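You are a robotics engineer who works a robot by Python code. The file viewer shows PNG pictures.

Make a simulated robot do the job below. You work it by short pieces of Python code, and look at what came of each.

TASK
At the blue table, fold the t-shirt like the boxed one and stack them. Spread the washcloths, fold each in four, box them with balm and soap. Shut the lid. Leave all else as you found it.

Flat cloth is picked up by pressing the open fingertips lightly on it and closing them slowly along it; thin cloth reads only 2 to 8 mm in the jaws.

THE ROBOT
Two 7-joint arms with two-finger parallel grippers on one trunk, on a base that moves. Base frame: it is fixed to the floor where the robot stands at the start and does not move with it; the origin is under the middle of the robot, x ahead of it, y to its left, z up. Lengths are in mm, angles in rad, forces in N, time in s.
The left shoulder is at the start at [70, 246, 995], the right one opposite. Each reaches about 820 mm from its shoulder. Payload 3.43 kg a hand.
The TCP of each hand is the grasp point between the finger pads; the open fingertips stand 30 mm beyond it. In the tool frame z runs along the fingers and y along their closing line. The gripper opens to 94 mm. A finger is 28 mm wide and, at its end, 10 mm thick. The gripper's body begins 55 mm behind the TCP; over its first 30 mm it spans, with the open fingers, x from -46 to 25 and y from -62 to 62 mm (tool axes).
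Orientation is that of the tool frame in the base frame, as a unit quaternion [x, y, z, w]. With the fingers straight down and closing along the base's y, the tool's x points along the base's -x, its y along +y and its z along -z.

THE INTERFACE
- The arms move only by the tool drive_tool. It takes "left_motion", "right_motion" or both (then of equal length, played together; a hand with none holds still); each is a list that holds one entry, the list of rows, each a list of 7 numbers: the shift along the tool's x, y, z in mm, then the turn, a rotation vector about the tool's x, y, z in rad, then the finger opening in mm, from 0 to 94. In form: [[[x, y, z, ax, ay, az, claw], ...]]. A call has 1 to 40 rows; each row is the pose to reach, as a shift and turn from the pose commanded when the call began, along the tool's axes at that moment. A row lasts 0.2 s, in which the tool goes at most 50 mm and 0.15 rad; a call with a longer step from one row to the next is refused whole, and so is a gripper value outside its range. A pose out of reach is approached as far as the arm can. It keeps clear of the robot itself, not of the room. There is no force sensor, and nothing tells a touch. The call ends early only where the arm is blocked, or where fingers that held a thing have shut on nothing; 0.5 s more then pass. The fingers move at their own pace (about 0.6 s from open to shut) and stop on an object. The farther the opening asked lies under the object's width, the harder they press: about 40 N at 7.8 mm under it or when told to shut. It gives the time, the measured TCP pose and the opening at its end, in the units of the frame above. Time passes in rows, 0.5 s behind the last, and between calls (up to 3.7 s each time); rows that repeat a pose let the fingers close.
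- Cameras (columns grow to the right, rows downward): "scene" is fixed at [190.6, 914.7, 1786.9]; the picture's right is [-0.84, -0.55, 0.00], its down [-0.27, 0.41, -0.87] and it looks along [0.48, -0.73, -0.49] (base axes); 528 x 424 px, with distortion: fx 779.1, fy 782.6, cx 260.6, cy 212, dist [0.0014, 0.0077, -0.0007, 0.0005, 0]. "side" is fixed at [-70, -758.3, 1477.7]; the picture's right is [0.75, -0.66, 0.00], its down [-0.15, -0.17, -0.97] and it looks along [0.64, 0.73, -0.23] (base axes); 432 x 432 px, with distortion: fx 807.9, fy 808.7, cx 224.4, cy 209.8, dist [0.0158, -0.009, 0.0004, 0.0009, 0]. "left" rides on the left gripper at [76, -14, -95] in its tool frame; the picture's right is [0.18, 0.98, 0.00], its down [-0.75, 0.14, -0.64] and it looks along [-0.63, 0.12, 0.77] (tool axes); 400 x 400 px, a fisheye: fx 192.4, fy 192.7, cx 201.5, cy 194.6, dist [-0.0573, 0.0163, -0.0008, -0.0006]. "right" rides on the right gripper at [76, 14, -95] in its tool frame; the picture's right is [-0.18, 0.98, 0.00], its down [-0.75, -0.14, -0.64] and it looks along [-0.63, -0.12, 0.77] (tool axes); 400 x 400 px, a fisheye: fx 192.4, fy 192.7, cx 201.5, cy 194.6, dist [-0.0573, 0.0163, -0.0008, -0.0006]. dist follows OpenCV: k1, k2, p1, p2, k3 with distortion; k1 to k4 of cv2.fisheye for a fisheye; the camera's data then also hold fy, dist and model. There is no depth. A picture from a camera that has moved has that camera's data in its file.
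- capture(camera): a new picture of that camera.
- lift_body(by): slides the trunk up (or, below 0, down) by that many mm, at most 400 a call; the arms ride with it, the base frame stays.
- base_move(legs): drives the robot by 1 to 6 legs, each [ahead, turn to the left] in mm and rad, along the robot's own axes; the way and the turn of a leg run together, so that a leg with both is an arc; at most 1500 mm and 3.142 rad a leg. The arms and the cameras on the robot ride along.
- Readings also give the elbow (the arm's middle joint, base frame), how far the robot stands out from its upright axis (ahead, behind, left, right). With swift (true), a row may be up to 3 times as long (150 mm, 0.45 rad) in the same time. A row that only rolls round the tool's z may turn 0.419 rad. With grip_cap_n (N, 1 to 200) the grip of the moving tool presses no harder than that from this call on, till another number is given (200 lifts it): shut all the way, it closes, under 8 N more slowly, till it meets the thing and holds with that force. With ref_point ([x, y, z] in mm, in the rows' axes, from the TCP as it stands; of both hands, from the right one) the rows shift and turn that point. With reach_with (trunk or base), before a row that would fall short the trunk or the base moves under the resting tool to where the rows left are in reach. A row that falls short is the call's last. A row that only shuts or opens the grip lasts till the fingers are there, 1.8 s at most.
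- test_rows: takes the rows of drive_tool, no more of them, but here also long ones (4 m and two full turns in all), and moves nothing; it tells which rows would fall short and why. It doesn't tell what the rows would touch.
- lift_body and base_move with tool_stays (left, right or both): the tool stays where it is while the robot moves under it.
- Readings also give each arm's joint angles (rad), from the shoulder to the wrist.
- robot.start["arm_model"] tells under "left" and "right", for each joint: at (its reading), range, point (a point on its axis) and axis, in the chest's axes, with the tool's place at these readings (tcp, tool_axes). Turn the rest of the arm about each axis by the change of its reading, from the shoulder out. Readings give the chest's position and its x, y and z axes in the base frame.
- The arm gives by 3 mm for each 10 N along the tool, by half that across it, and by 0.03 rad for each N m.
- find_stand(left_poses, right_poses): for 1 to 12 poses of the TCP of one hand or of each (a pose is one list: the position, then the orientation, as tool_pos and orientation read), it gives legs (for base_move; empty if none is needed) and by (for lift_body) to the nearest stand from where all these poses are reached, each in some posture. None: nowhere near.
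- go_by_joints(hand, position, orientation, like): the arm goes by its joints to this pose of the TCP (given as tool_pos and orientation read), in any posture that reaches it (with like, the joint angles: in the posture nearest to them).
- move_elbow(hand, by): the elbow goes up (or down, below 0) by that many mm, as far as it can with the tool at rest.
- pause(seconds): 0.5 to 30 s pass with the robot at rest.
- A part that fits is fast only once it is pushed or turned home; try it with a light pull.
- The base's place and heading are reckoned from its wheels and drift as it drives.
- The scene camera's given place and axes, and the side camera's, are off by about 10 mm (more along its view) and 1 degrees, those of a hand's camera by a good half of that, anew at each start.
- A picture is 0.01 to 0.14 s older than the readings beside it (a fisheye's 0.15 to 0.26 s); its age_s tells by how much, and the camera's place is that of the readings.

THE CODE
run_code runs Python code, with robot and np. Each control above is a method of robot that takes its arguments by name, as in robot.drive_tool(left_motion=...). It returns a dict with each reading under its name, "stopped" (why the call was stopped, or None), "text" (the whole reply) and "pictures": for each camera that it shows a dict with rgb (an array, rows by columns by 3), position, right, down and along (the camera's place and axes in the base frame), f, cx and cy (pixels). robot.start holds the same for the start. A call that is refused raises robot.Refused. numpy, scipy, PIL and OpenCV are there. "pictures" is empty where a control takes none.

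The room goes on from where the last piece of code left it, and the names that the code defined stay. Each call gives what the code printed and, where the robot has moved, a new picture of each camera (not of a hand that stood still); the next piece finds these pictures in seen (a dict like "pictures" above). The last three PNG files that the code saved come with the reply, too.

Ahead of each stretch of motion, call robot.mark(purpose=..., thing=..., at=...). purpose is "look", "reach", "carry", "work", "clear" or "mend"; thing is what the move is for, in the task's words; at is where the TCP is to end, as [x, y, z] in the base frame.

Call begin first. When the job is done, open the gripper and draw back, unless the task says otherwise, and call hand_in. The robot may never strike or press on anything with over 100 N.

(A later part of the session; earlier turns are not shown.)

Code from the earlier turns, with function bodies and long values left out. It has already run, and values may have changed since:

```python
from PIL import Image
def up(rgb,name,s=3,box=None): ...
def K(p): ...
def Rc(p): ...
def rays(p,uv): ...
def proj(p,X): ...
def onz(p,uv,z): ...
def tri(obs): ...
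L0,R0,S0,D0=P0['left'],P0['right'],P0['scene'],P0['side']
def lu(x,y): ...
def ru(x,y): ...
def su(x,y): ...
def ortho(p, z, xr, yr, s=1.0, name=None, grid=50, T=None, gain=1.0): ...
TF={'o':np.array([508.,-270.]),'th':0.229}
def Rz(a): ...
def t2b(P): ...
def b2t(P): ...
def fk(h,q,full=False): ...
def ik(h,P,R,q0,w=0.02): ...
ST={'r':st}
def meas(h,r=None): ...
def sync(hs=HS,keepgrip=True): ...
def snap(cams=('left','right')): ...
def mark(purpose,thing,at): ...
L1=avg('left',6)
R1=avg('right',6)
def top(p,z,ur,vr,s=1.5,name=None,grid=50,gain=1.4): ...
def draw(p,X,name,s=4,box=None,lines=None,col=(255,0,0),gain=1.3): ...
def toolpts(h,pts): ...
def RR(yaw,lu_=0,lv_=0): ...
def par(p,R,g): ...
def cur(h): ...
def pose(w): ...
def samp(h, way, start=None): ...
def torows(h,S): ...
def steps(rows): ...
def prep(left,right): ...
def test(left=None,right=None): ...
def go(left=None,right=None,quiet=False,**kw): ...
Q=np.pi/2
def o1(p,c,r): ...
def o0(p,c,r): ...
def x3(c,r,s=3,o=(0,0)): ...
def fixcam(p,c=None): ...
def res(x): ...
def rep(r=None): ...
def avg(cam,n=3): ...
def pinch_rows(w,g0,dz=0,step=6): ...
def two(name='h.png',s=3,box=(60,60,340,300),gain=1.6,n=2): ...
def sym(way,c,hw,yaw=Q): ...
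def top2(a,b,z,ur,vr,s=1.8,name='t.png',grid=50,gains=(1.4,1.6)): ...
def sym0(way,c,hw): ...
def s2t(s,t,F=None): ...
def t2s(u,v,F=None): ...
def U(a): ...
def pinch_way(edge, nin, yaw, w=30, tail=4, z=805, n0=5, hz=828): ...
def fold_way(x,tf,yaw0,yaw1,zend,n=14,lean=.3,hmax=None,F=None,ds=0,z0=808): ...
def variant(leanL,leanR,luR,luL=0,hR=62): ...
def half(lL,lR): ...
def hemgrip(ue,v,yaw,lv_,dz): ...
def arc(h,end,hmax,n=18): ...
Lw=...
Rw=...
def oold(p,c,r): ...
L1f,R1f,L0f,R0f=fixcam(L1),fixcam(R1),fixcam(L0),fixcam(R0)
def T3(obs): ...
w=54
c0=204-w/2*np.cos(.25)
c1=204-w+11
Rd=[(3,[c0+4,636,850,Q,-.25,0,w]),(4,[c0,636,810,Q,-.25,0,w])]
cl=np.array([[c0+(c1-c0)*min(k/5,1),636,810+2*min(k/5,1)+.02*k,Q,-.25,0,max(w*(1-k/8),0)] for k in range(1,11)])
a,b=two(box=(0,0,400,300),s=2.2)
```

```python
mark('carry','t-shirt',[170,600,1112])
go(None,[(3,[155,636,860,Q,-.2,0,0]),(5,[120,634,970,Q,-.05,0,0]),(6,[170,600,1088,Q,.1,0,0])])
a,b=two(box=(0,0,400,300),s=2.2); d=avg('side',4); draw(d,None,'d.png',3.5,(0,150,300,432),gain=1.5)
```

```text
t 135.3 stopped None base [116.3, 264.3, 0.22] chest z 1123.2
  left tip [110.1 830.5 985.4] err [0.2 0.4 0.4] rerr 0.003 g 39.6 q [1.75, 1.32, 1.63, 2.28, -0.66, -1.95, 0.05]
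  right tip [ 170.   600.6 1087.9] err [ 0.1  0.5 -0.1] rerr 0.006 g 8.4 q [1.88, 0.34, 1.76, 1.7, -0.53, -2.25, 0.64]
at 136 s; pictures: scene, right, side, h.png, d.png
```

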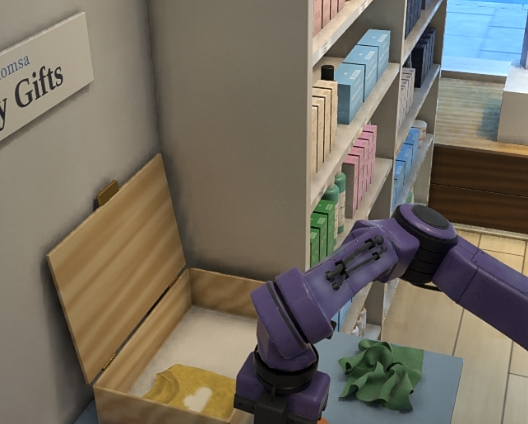

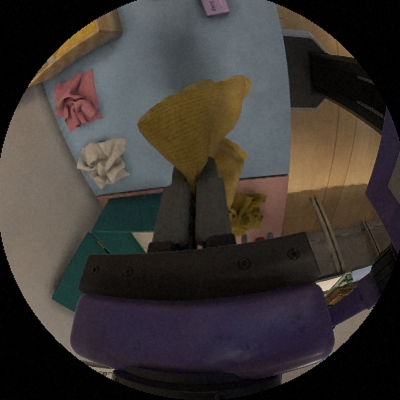

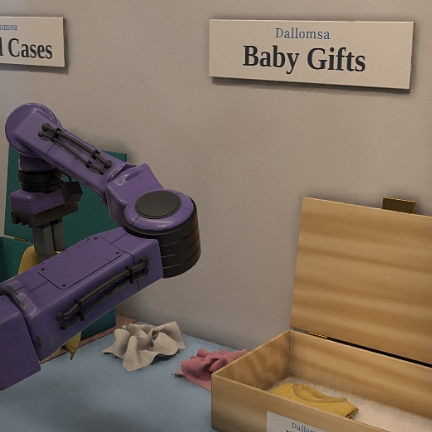

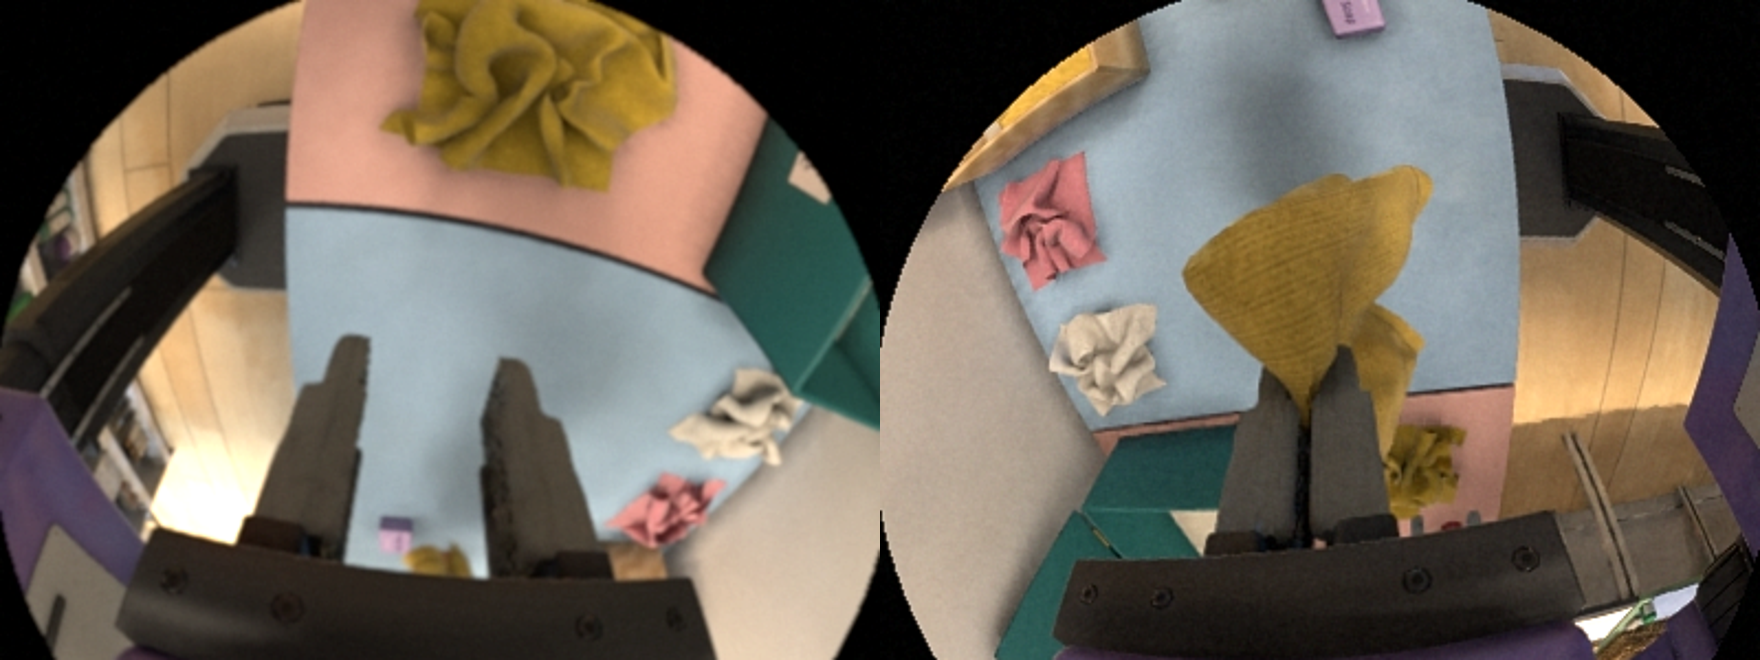

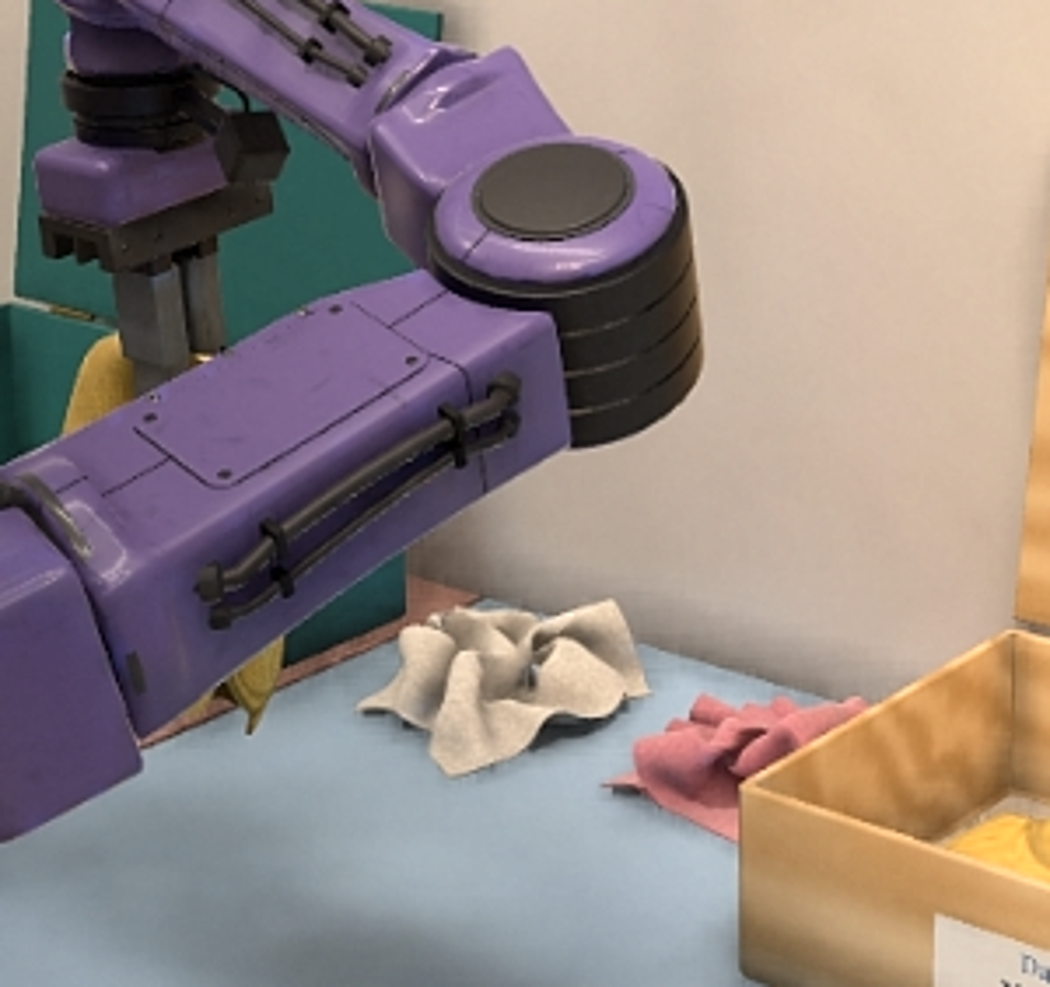

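```python
def basepos():
    x,y,h=ST['r']['robot x, y, heading']; p=b2t([x,y,0]); return np.array([p[0],p[1],h-TF['th']])
bp=basepos(); print(bp)
d=np.array([-190,520])-bp[:2]; b_=float(np.arctan2(d[1],d[0]))
mark('carry','t-shirt',[245,520,1112])
r=robot.base_move(legs=[[0,b_-float(bp[2])],[float(np.hypot(*d)),0],[0,-b_]]); ST['r']=r; sync(); rep(); print(basepos())
a,b=avg('left',4),avg('right',4); top2(a,b,803,(-40,640),(0,900),1.05)
```

```text
[-262.7  597.8    0. ]
t 141.4 stopped None base [203.7, 203.0, 0.232] chest z 1124.5
  left tip [180.2 755.9 985.1] err [0. 0. 0.] rerr 0.000 g 39.6 q [1.75, 1.32, 1.63, 2.28, -0.67, -1.94, 0.04]
  right tip [ 242.1  526.8 1087.5] err [0. 0. 0.] rerr 0.000 g 8.2 q [1.86, 0.34, 1.77, 1.7, -0.54, -2.26, 0.65]
[-190.5  519.2    0. ]
at 142 s; pictures: scene, right, left, side, t.png
```

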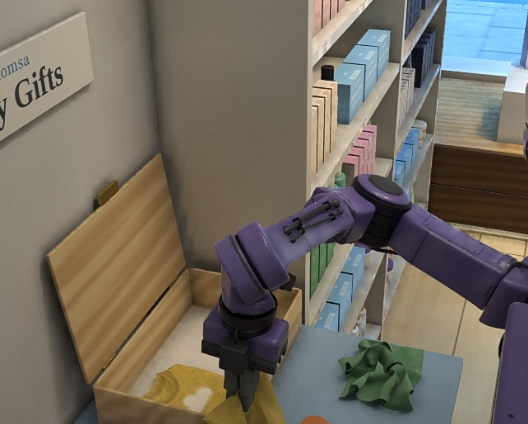

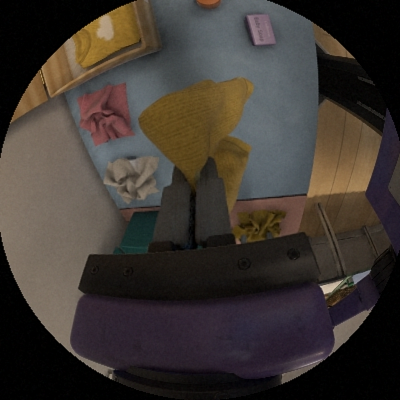

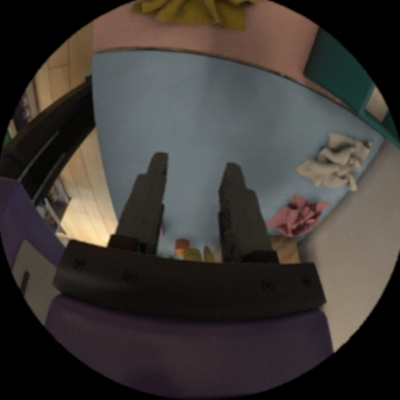

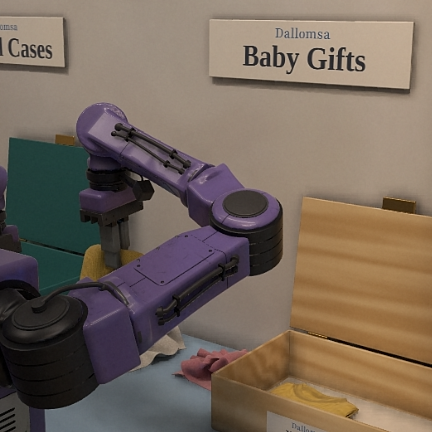

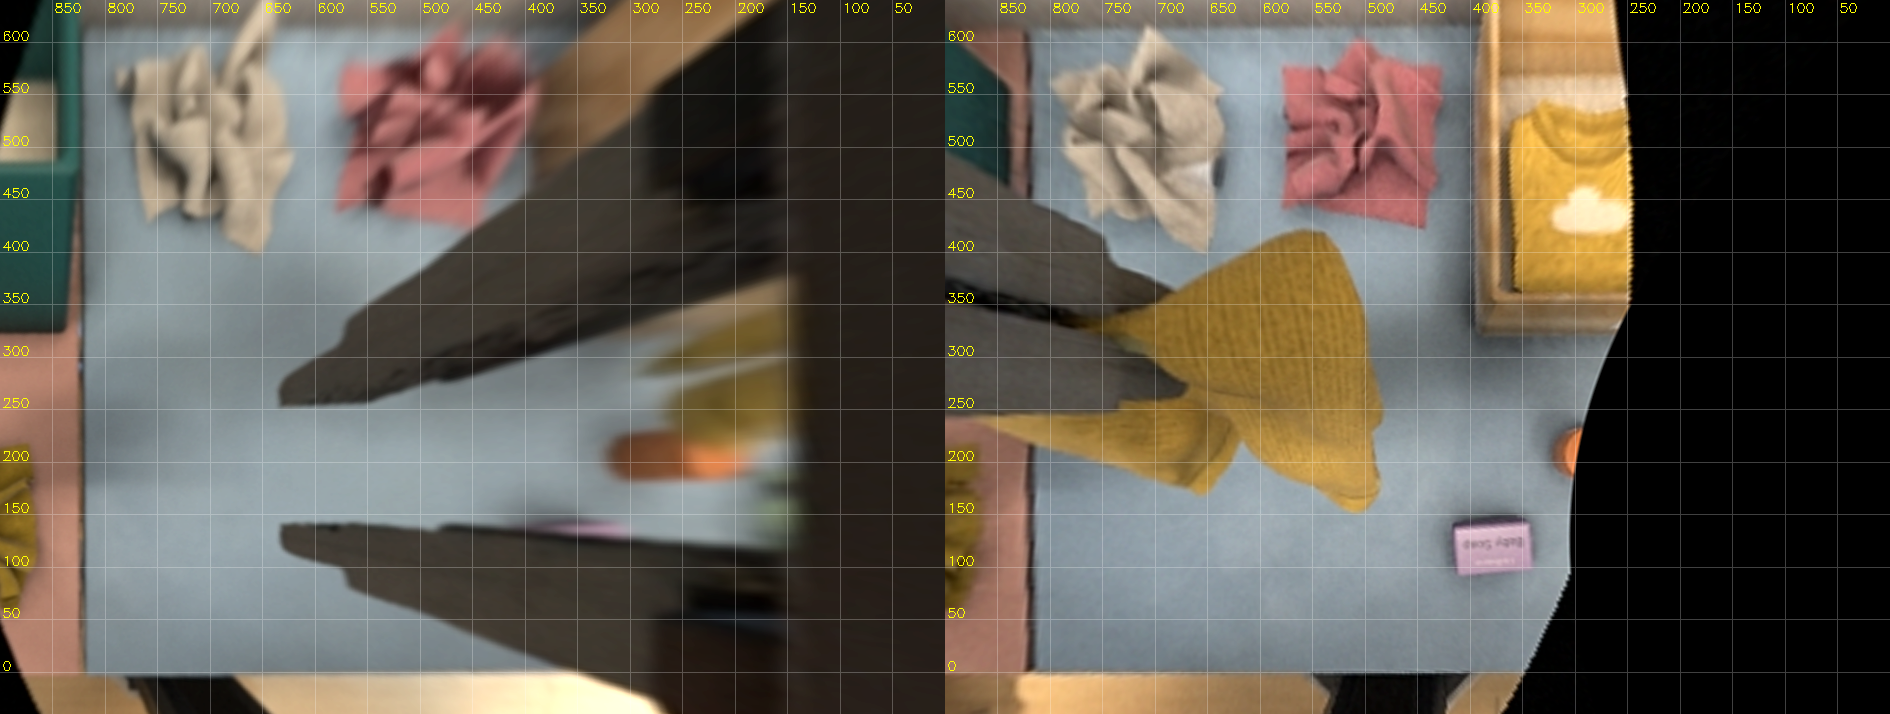

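```python
TF['o']=t2b([-1,4.5,0])[:2]
mark('carry','t-shirt',[495,289,1060])
Rw=[(7,[400,310,1092,Q,.2,0,0]),(5,[500,289,1040,Q,.3,0,0])]
test(None,Rw); go(None,Rw)
s_=avg('scene',3); d=avg('side',3); b=avg('right',3)
draw(s_,None,'s.png',4,(30,170,330,424),gain=1.3); draw(d,None,'d.png',4.5,(180,200,432,432),gain=1.5); draw(b,None,'r.png',3,(0,0,400,300),gain=1.6)
```

```text
right 12 rows, max step 51.6 mm 0.026 rad
every row is in reach
Traceback (most recent call last):
  File "code52", line 5, in <module>
    test(None,Rw); go(None,Rw)
                   ~~^^^^^^^^^
  File "code8", line 40, in go
    assert a<=50*m and b<=0.15*m,(h,a,b)
           ^^^^^^^^^^^^^^^^^^^^^
AssertionError: ('right', np.float64(51.571739610470274), np.float64(0.026146414682859435))
at 142 s; pictures: scene, side
```

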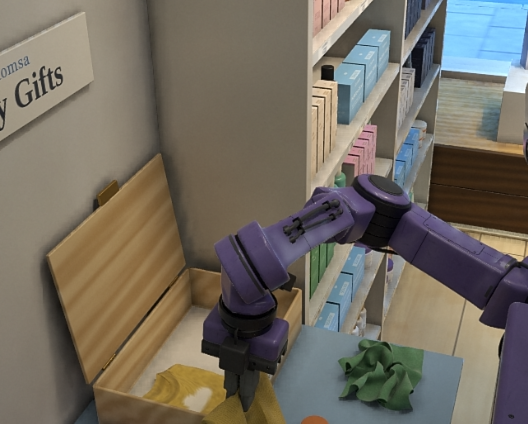

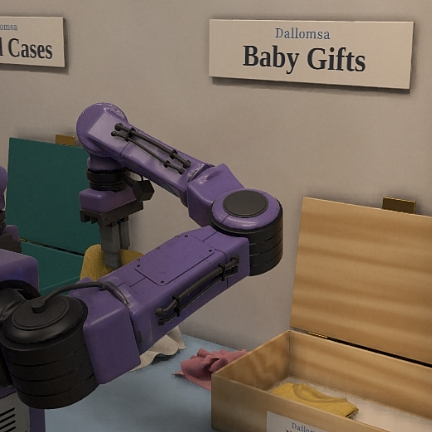

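```python
Rw=[(9,[405,305,1095,Q,.2,0,0]),(6,[500,289,1040,Q,.3,0,0])]
go(None,Rw)
s_=avg('scene',3); d=avg('side',3); b=avg('right',3)
draw(s_,None,'s.png',4,(30,170,330,424),gain=1.3); draw(d,None,'d.png',4.5,(180,200,432,432),gain=1.5); draw(b,None,'r.png',3,(0,0,400,300),gain=1.6)
```

```text
t 145.2 stopped None base [203.7, 203.0, 0.232] chest z 1125.0
  left tip [181.5 751.6 985.1] err [0.2 0.2 0. ] rerr 0.003 g 39.6 q [1.75, 1.32, 1.63, 2.28, -0.67, -1.94, 0.04]
  right tip [ 499.9  289.1 1039.6] err [ 0.1  0.2 -0.4] rerr 0.006 g 8.2 q [1.5, 0.49, 2.1, 1.07, -1.3, -2.13, -0.36]
at 146 s; pictures: scene, right, side, s.png, d.png, r.png
```

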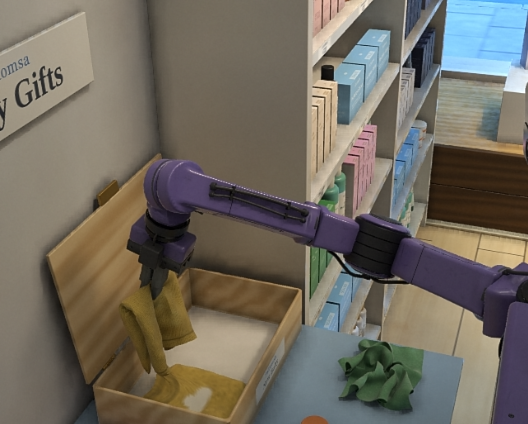

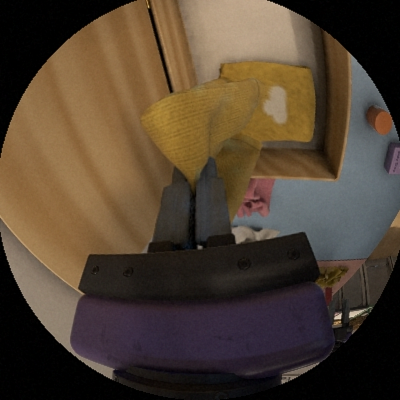

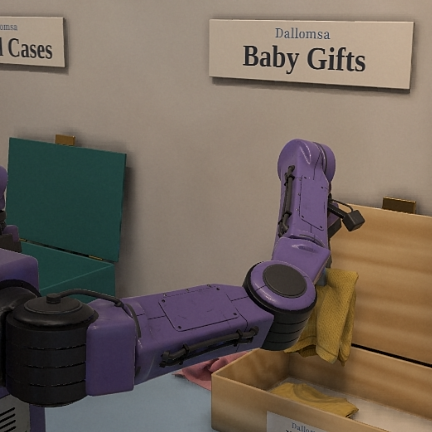

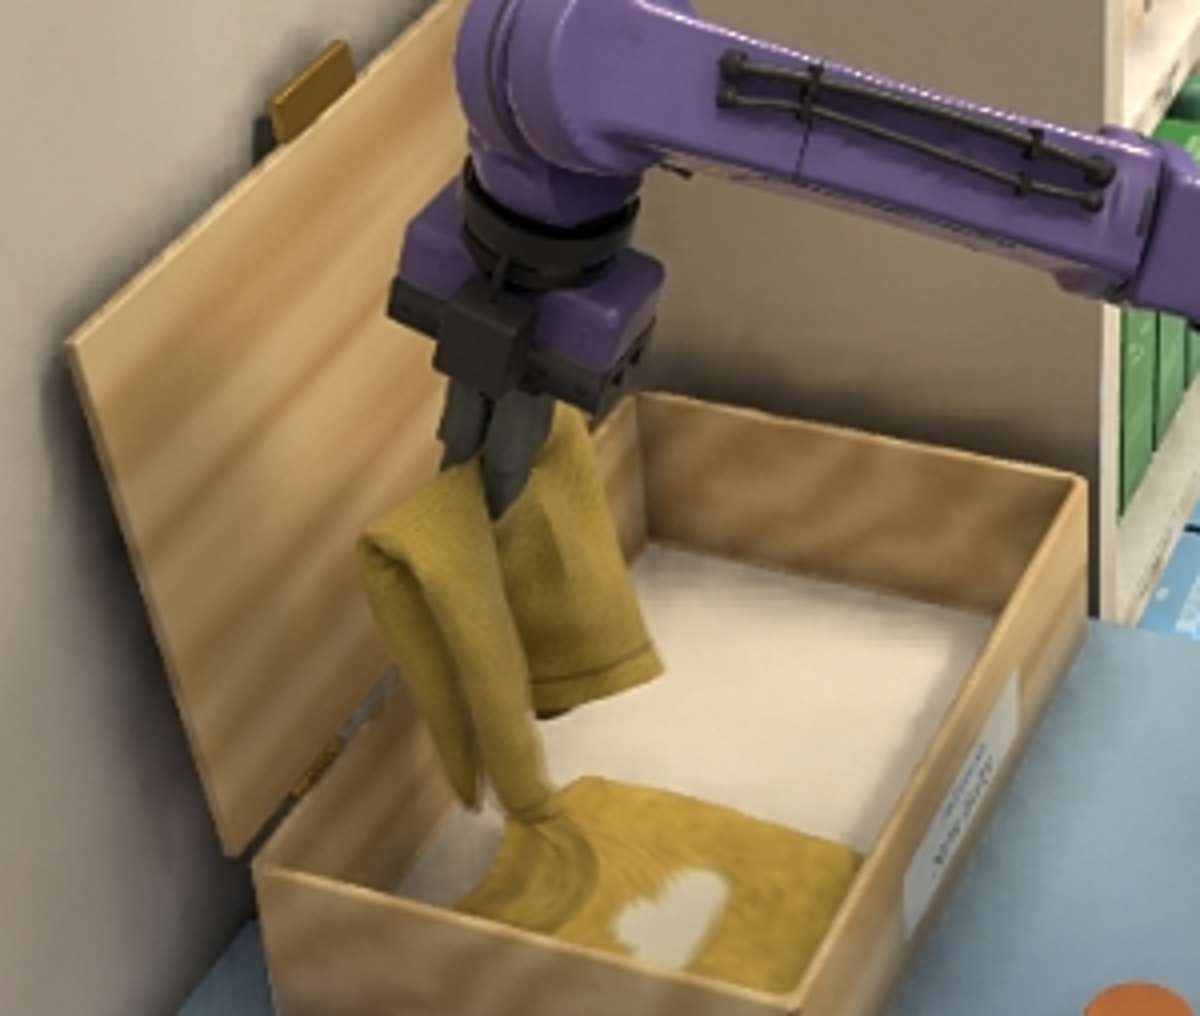

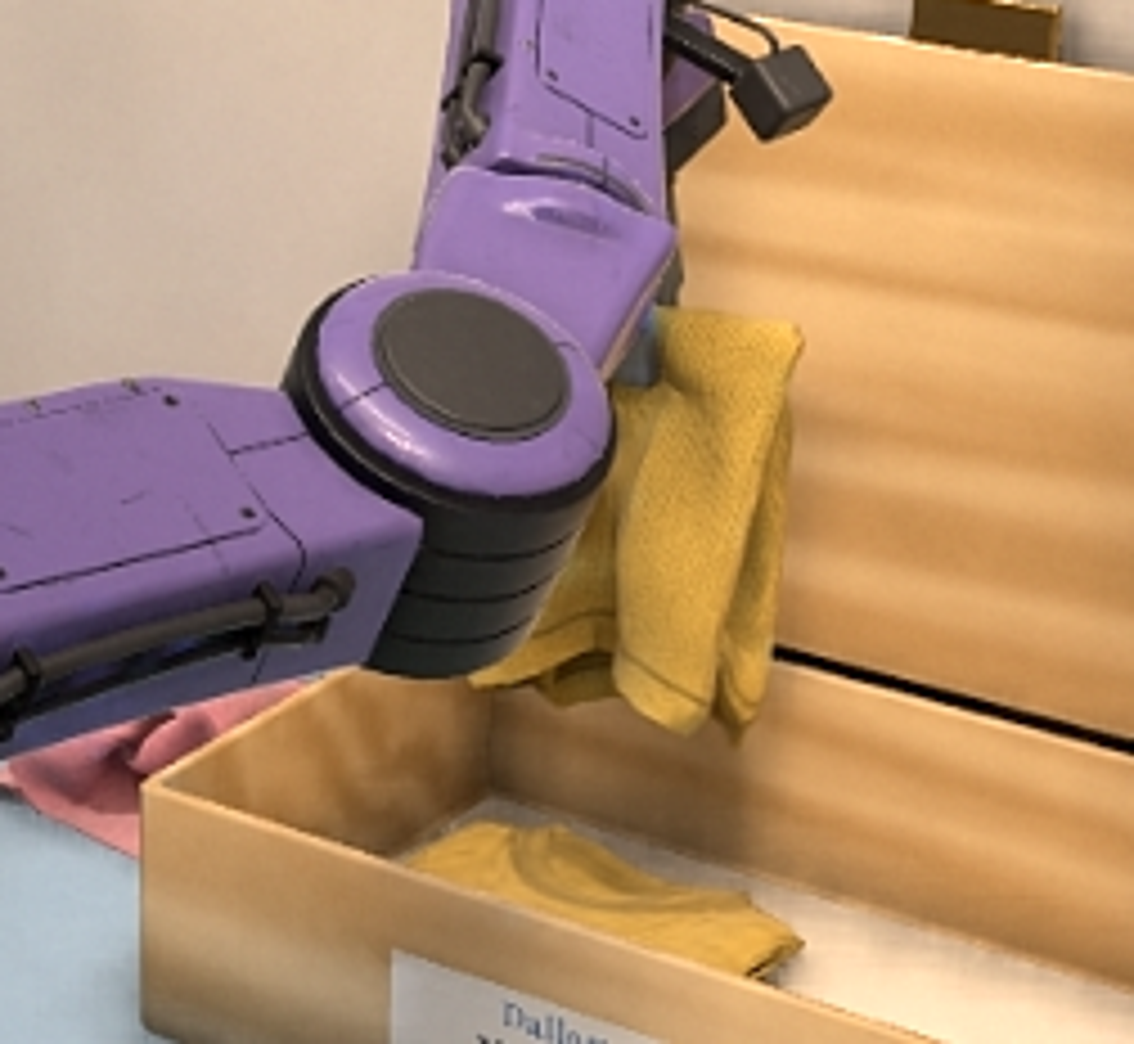

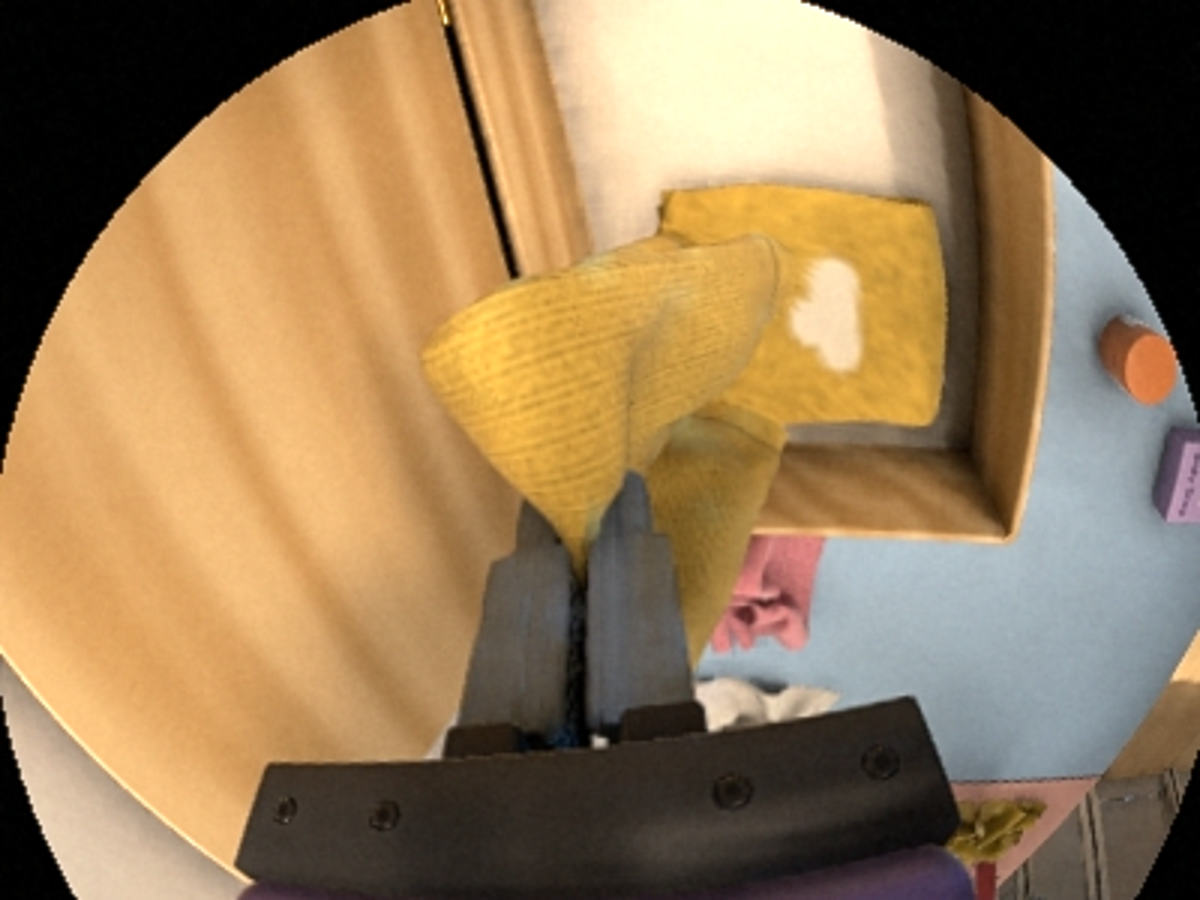

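```python
sx=lambda c,r:x3(c,r,4,(30,170)); dx=lambda c,r:x3(c,r,4.5,(180,200)); rx=lambda c,r:x3(c,r,3)
print('box FL top',T3([(s_,sx(797,1003)),(d,dx(143,783))]),T3([(s_,sx(797,1003)),(d,dx(143,783)),(b,rx(1012,543))]),b2t(onz(b,rx(1012,543),900)))
print('box BL top',T3([(s_,sx(254,860)),(d,(290,329))]))
print('hem R',T3([(s_,sx(663,670)),(d,dx(690,735))]),T3([(s_,sx(663,670)),(d,dx(690,735)),(b,rx(775,242))]))
print('hem L',T3([(s_,sx(545,822)),(d,dx(472,683))]),T3([(s_,sx(545,822)),(d,dx(472,683)),(b,rx(785,430))]))
print('collar L',T3([(s_,sx(475,808)),(d,dx(565,703))]))
print('spine R',T3([(s_,sx(565,403)),(d,dx(800,330)),(b,rx(425,355))]))
print('model', b2t(onz(b,[rx(665,192),rx(933,205),rx(946,310),rx(930,422),rx(790,425)],822)))
print('model shoulder R',T3([(s_,sx(585,777)),(d,dx(802,942))]),T3([(s_,sx(585,777)),(d,dx(802,942)),(b,rx(665,192))]))
```

```text
box FL top (array([319.1, 383.7, 904.1]), [2.0, 2.0]) (array([321.5, 386.4, 904.1]), [4.4, 2.1, 4.2]) [[322.1 392.8 900. ]]
box BL top (array([564.7, 384.6, 901.8]), [3.5, 3.5])
hem R (array([448.5, 228.6, 917. ]), [2.5, 2.5]) (array([449.8, 232.5, 917.7]), [3.9, 4.3, 5.1])
hem L (array([456.9, 328.6, 908.9]), [2.6, 2.6]) (array([455.7, 328.1, 909.1]), [2.5, 3.0, 1.5])
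collar L (array([500.2, 312.1, 889.7]), [2.5, 2.5])
spine R (array([ 502.8,  225.4, 1057.8]), [19.2, 9.6, 13.7])
model [[509.7 214.  822. ]
 [360.1 223.4 822. ]
 [354.5 286.4 822. ]
 [362.  360.1 822. ]
 [453.8 366.  822. ]]
model shoulder R (array([503.2, 205.9, 819.5]), [0.9, 0.9]) (array([506.4, 209.4, 819.3]), [4.9, 2.5, 6.0])
at 146 s; pictures: none, as the robot has not moved
```

```python
Rw=[(4,[538,290,1005,Q,.5,0,0]),(3,[538,290,964,Q,.52,0,0]),(3,[505,290,953,Q,.52,0,0]),(3,[460,290,938,Q,.5,0,0]),(3,[422,290,902,Q,.43,0,0]),(4,[396,290,856,Q,.33,0,0])]
mark('carry','t-shirt',[388,290,880])
test(None,Rw); go(None,Rw)
s_=avg('scene',3); d=avg('side',3); b=avg('right',3)
draw(s_,None,'s.png',5,(70,250,310,424),gain=1.3); draw(d,None,'d.png',5,(200,280,432,432),gain=1.5); draw(b,None,'r.png',3,(0,0,400,300),gain=1.4)
```

```text
right 20 rows, max step 18.1 mm 0.068 rad
every row is in reach
t 150.7 stopped None base [203.7, 203.0, 0.232] chest z 1124.5
  left tip [181.3 751.5 985.2] err [0.  0.1 0.1] rerr 0.003 g 39.6 q [1.75, 1.32, 1.63, 2.28, -0.67, -1.94, 0.04]
  right tip [396.1 290.4 856. ] err [-0.1  0.4 -0.1] rerr 0.007 g 8.2 q [1.06, 0.87, 2.02, 1.74, -1.59, -1.73, -0.23]
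at 151 s; pictures: scene, right, side, s.png, d.png, r.png
```

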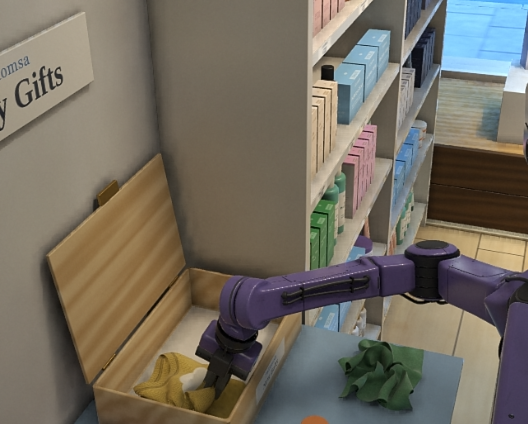

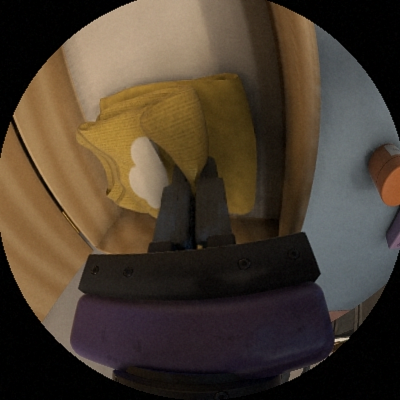

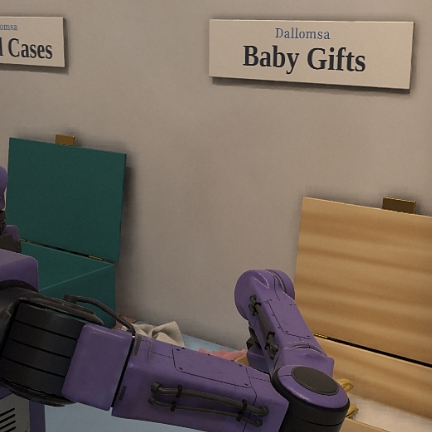

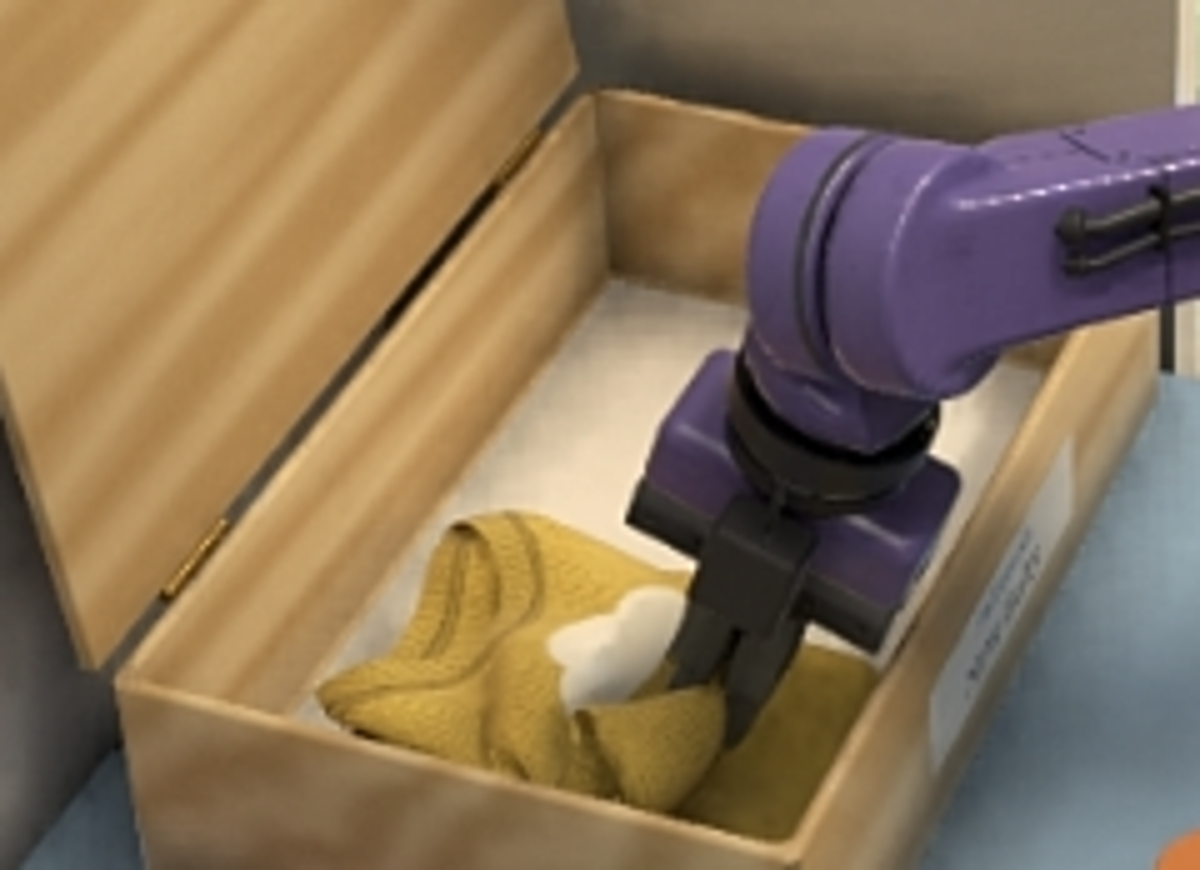

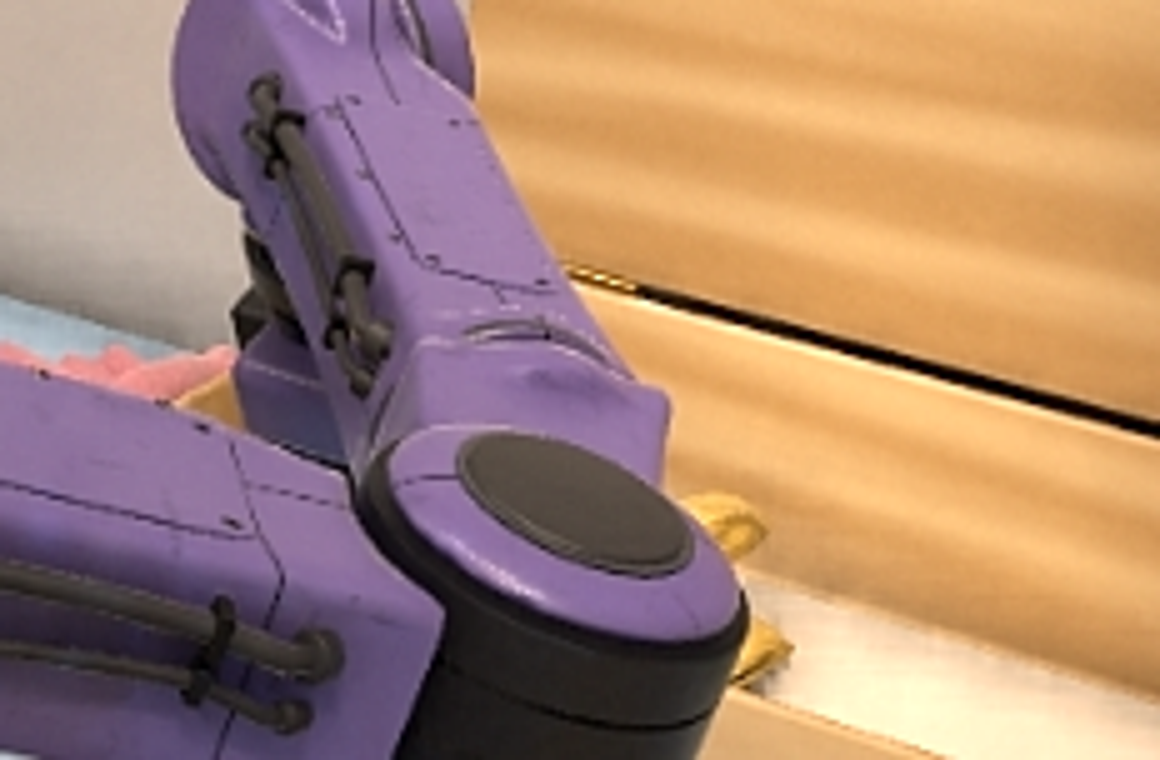

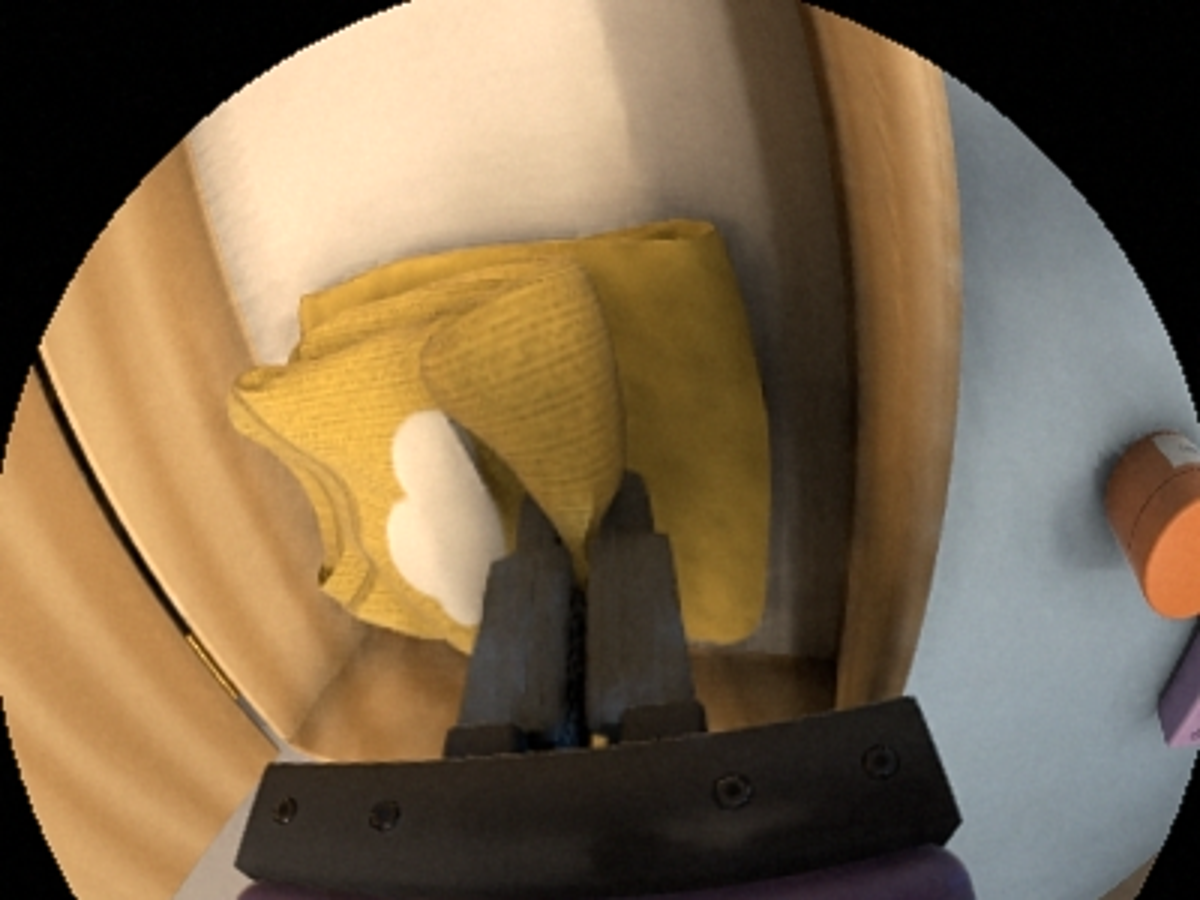

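```python
print('collar R',T3([(s_,x3(455,528,5,(70,250))),(b,rx(235,392))]),'collar L',T3([(s_,x3(320,695,5,(70,250))),(b,rx(322,585))]))
Rw=[(2,[391,290,853,Q,.3,0,10]),(2,[384,290,854,Q,.2,0,20]),(5,[361,290,855,Q,-.05,0,20]),(3,[363,290,905,Q,-.05,0,24]),(4,[400,295,990,Q,0,0,34])]
mark('clear','t-shirt',[400,295,1015])
test(None,Rw); go(None,Rw)
s_=avg('scene',3); d=avg('side',3); b=avg('right',3)
draw(s_,None,'s.png',5,(70,250,310,424),gain=1.3); draw(d,None,'d.png',5,(200,280,432,432),gain=1.5); draw(b,None,'r.png',3,(0,0,400,300),gain=1.4)
```

```text
collar R (array([518. , 233.7, 856.3]), [0.2, 0.2]) collar L (array([525.4, 324.6, 853.3]), [2.2, 2.2])
right 16 rows, max step 30.7 mm 0.066 rad
every row is in reach
t 155.1 stopped None base [203.7, 203.0, 0.232] chest z 1124.4
  left tip [181.4 751.5 985.2] err [0.1 0.1 0.1] rerr 0.003 g 39.6 q [1.75, 1.32, 1.63, 2.28, -0.67, -1.94, 0.04]
  right tip [399.5 294.8 990.1] err [-0.4 -0.3  0.1] rerr 0.004 g 34.4 q [1.5, 0.67, 1.92, 1.36, -0.82, -2.34, -0.03]
at 155 s; pictures: scene, right, side, s.png, d.png, r.png
```

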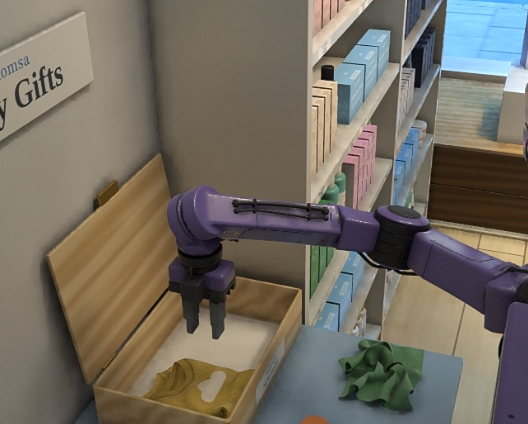

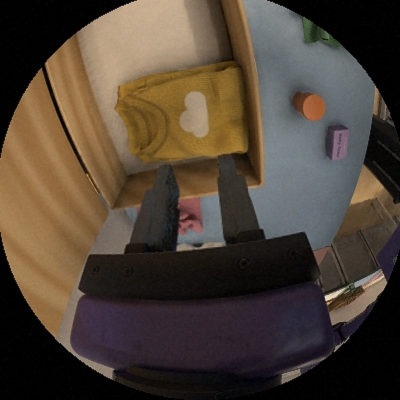

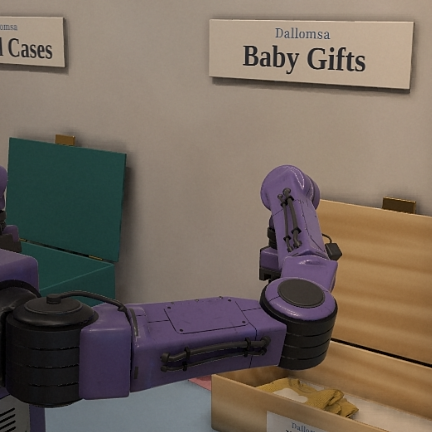

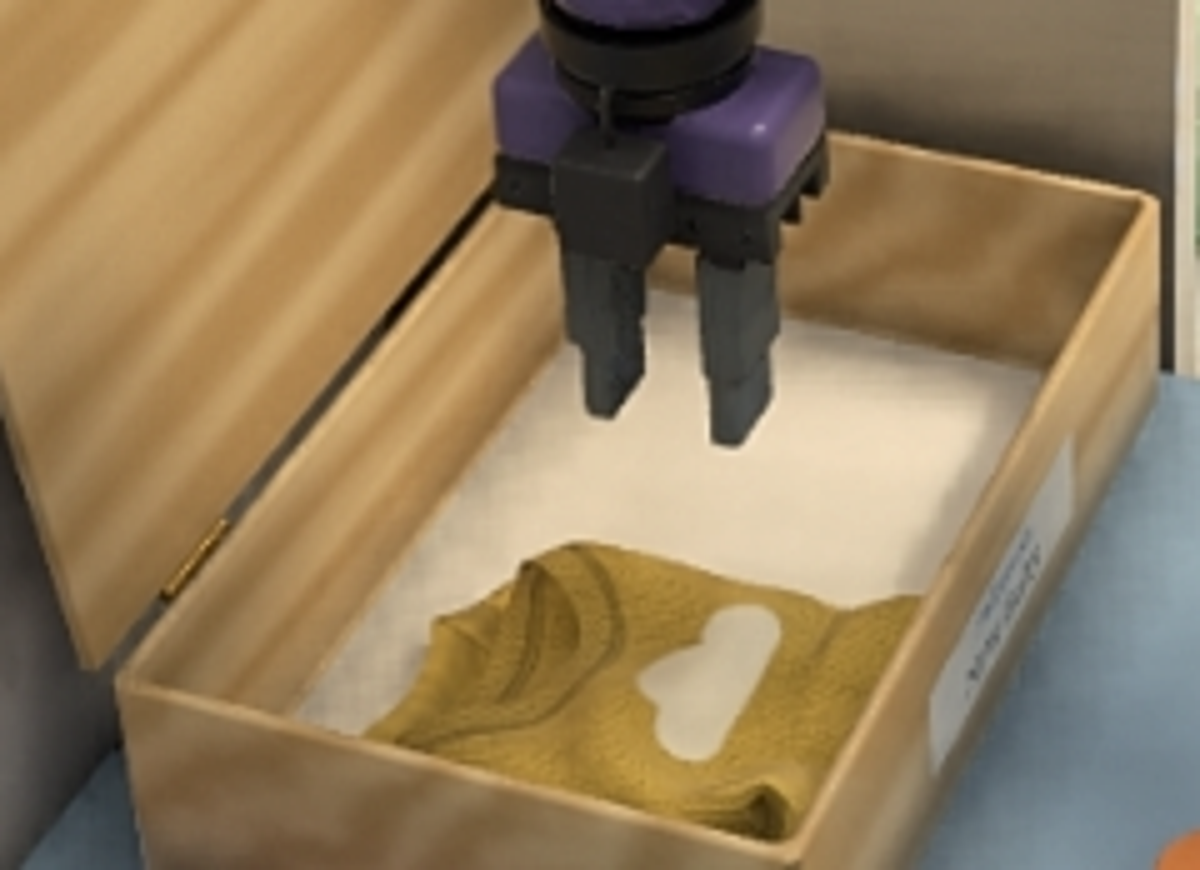

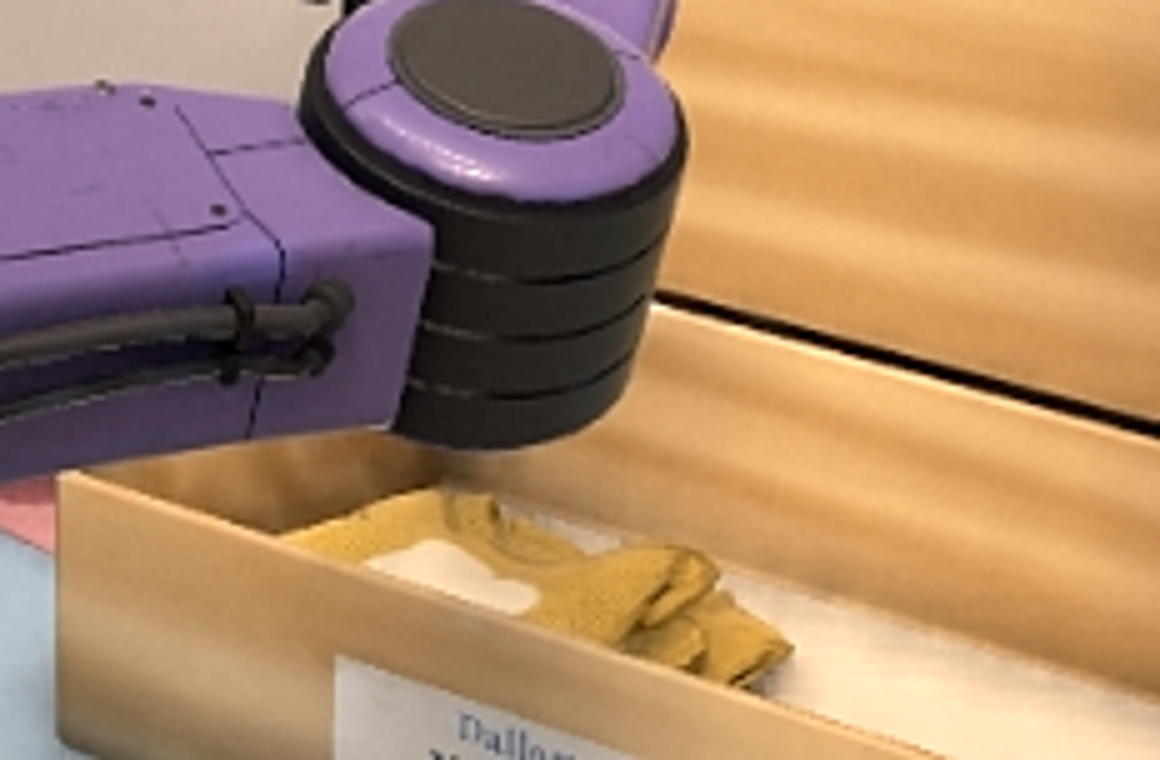

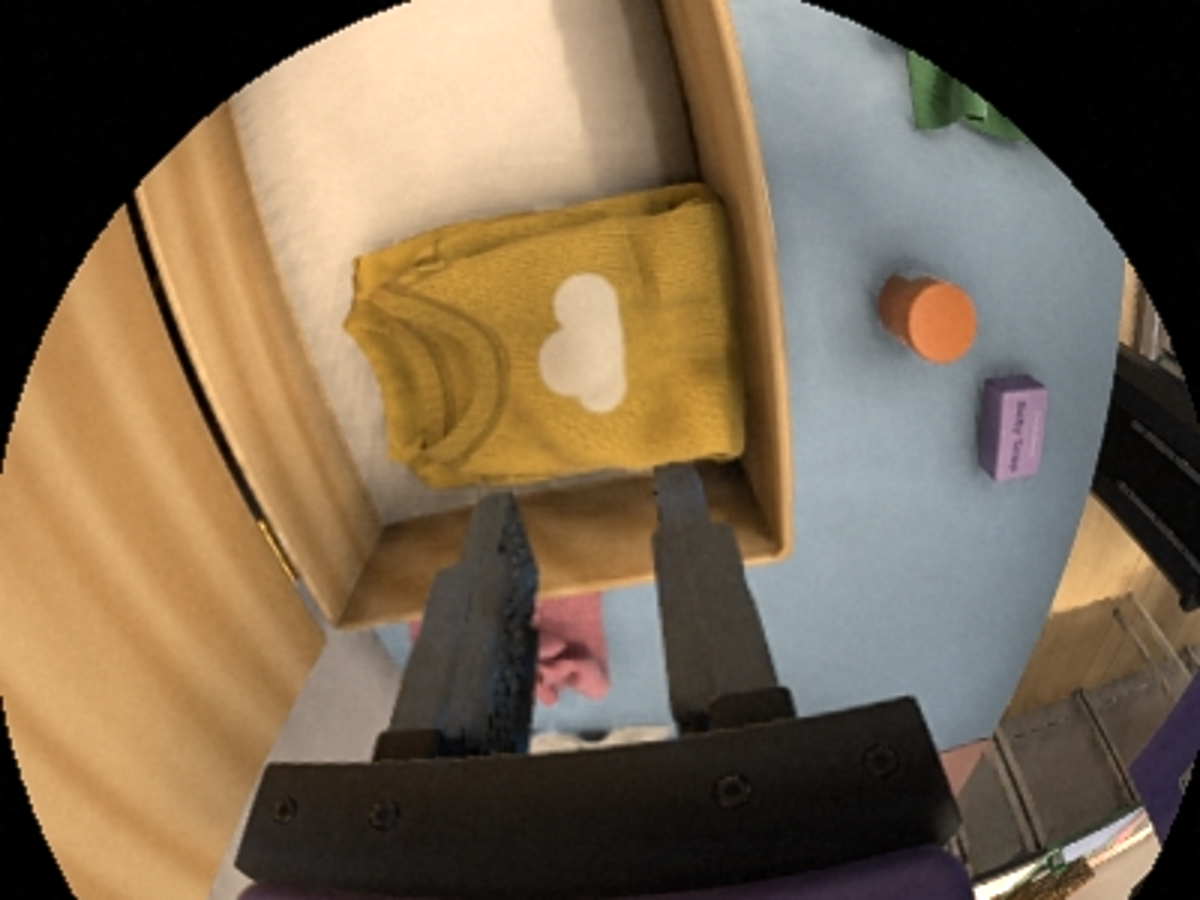

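```python
b=avg('right',6); s_=avg('scene',4)
im=np.hstack([top(b,850,(300,570),(170,410),3.6,None,25,1.3),top(b,820,(300,570),(170,410),3.6,None,25,1.3)]); Image.fromarray(im).save('t.png')
sx=lambda c,r:x3(c,r,5,(70,250))
print('cloud top',T3([(s_,sx(640,680)),(b,rx(539,362))]),'collarR',T3([(s_,sx(522,563)),(b,rx(368,305))]),'model neckR',T3([(s_,sx(433,620)),(b,rx(343,325))]),'spine L',T3([(s_,sx(775,790)),(b,rx(740,455))]))
```

```text
cloud top (array([421.4, 286.7, 859.7]), [2.5, 2.5]) collarR (array([493.2, 237. , 852.5]), [3.9, 3.9]) model neckR (array([526. , 245.7, 822. ]), [2.8, 2.8]) spine L (array([342.4, 341.4, 883. ]), [1.4, 1.4])
at 155 s; pictures: t.png
```

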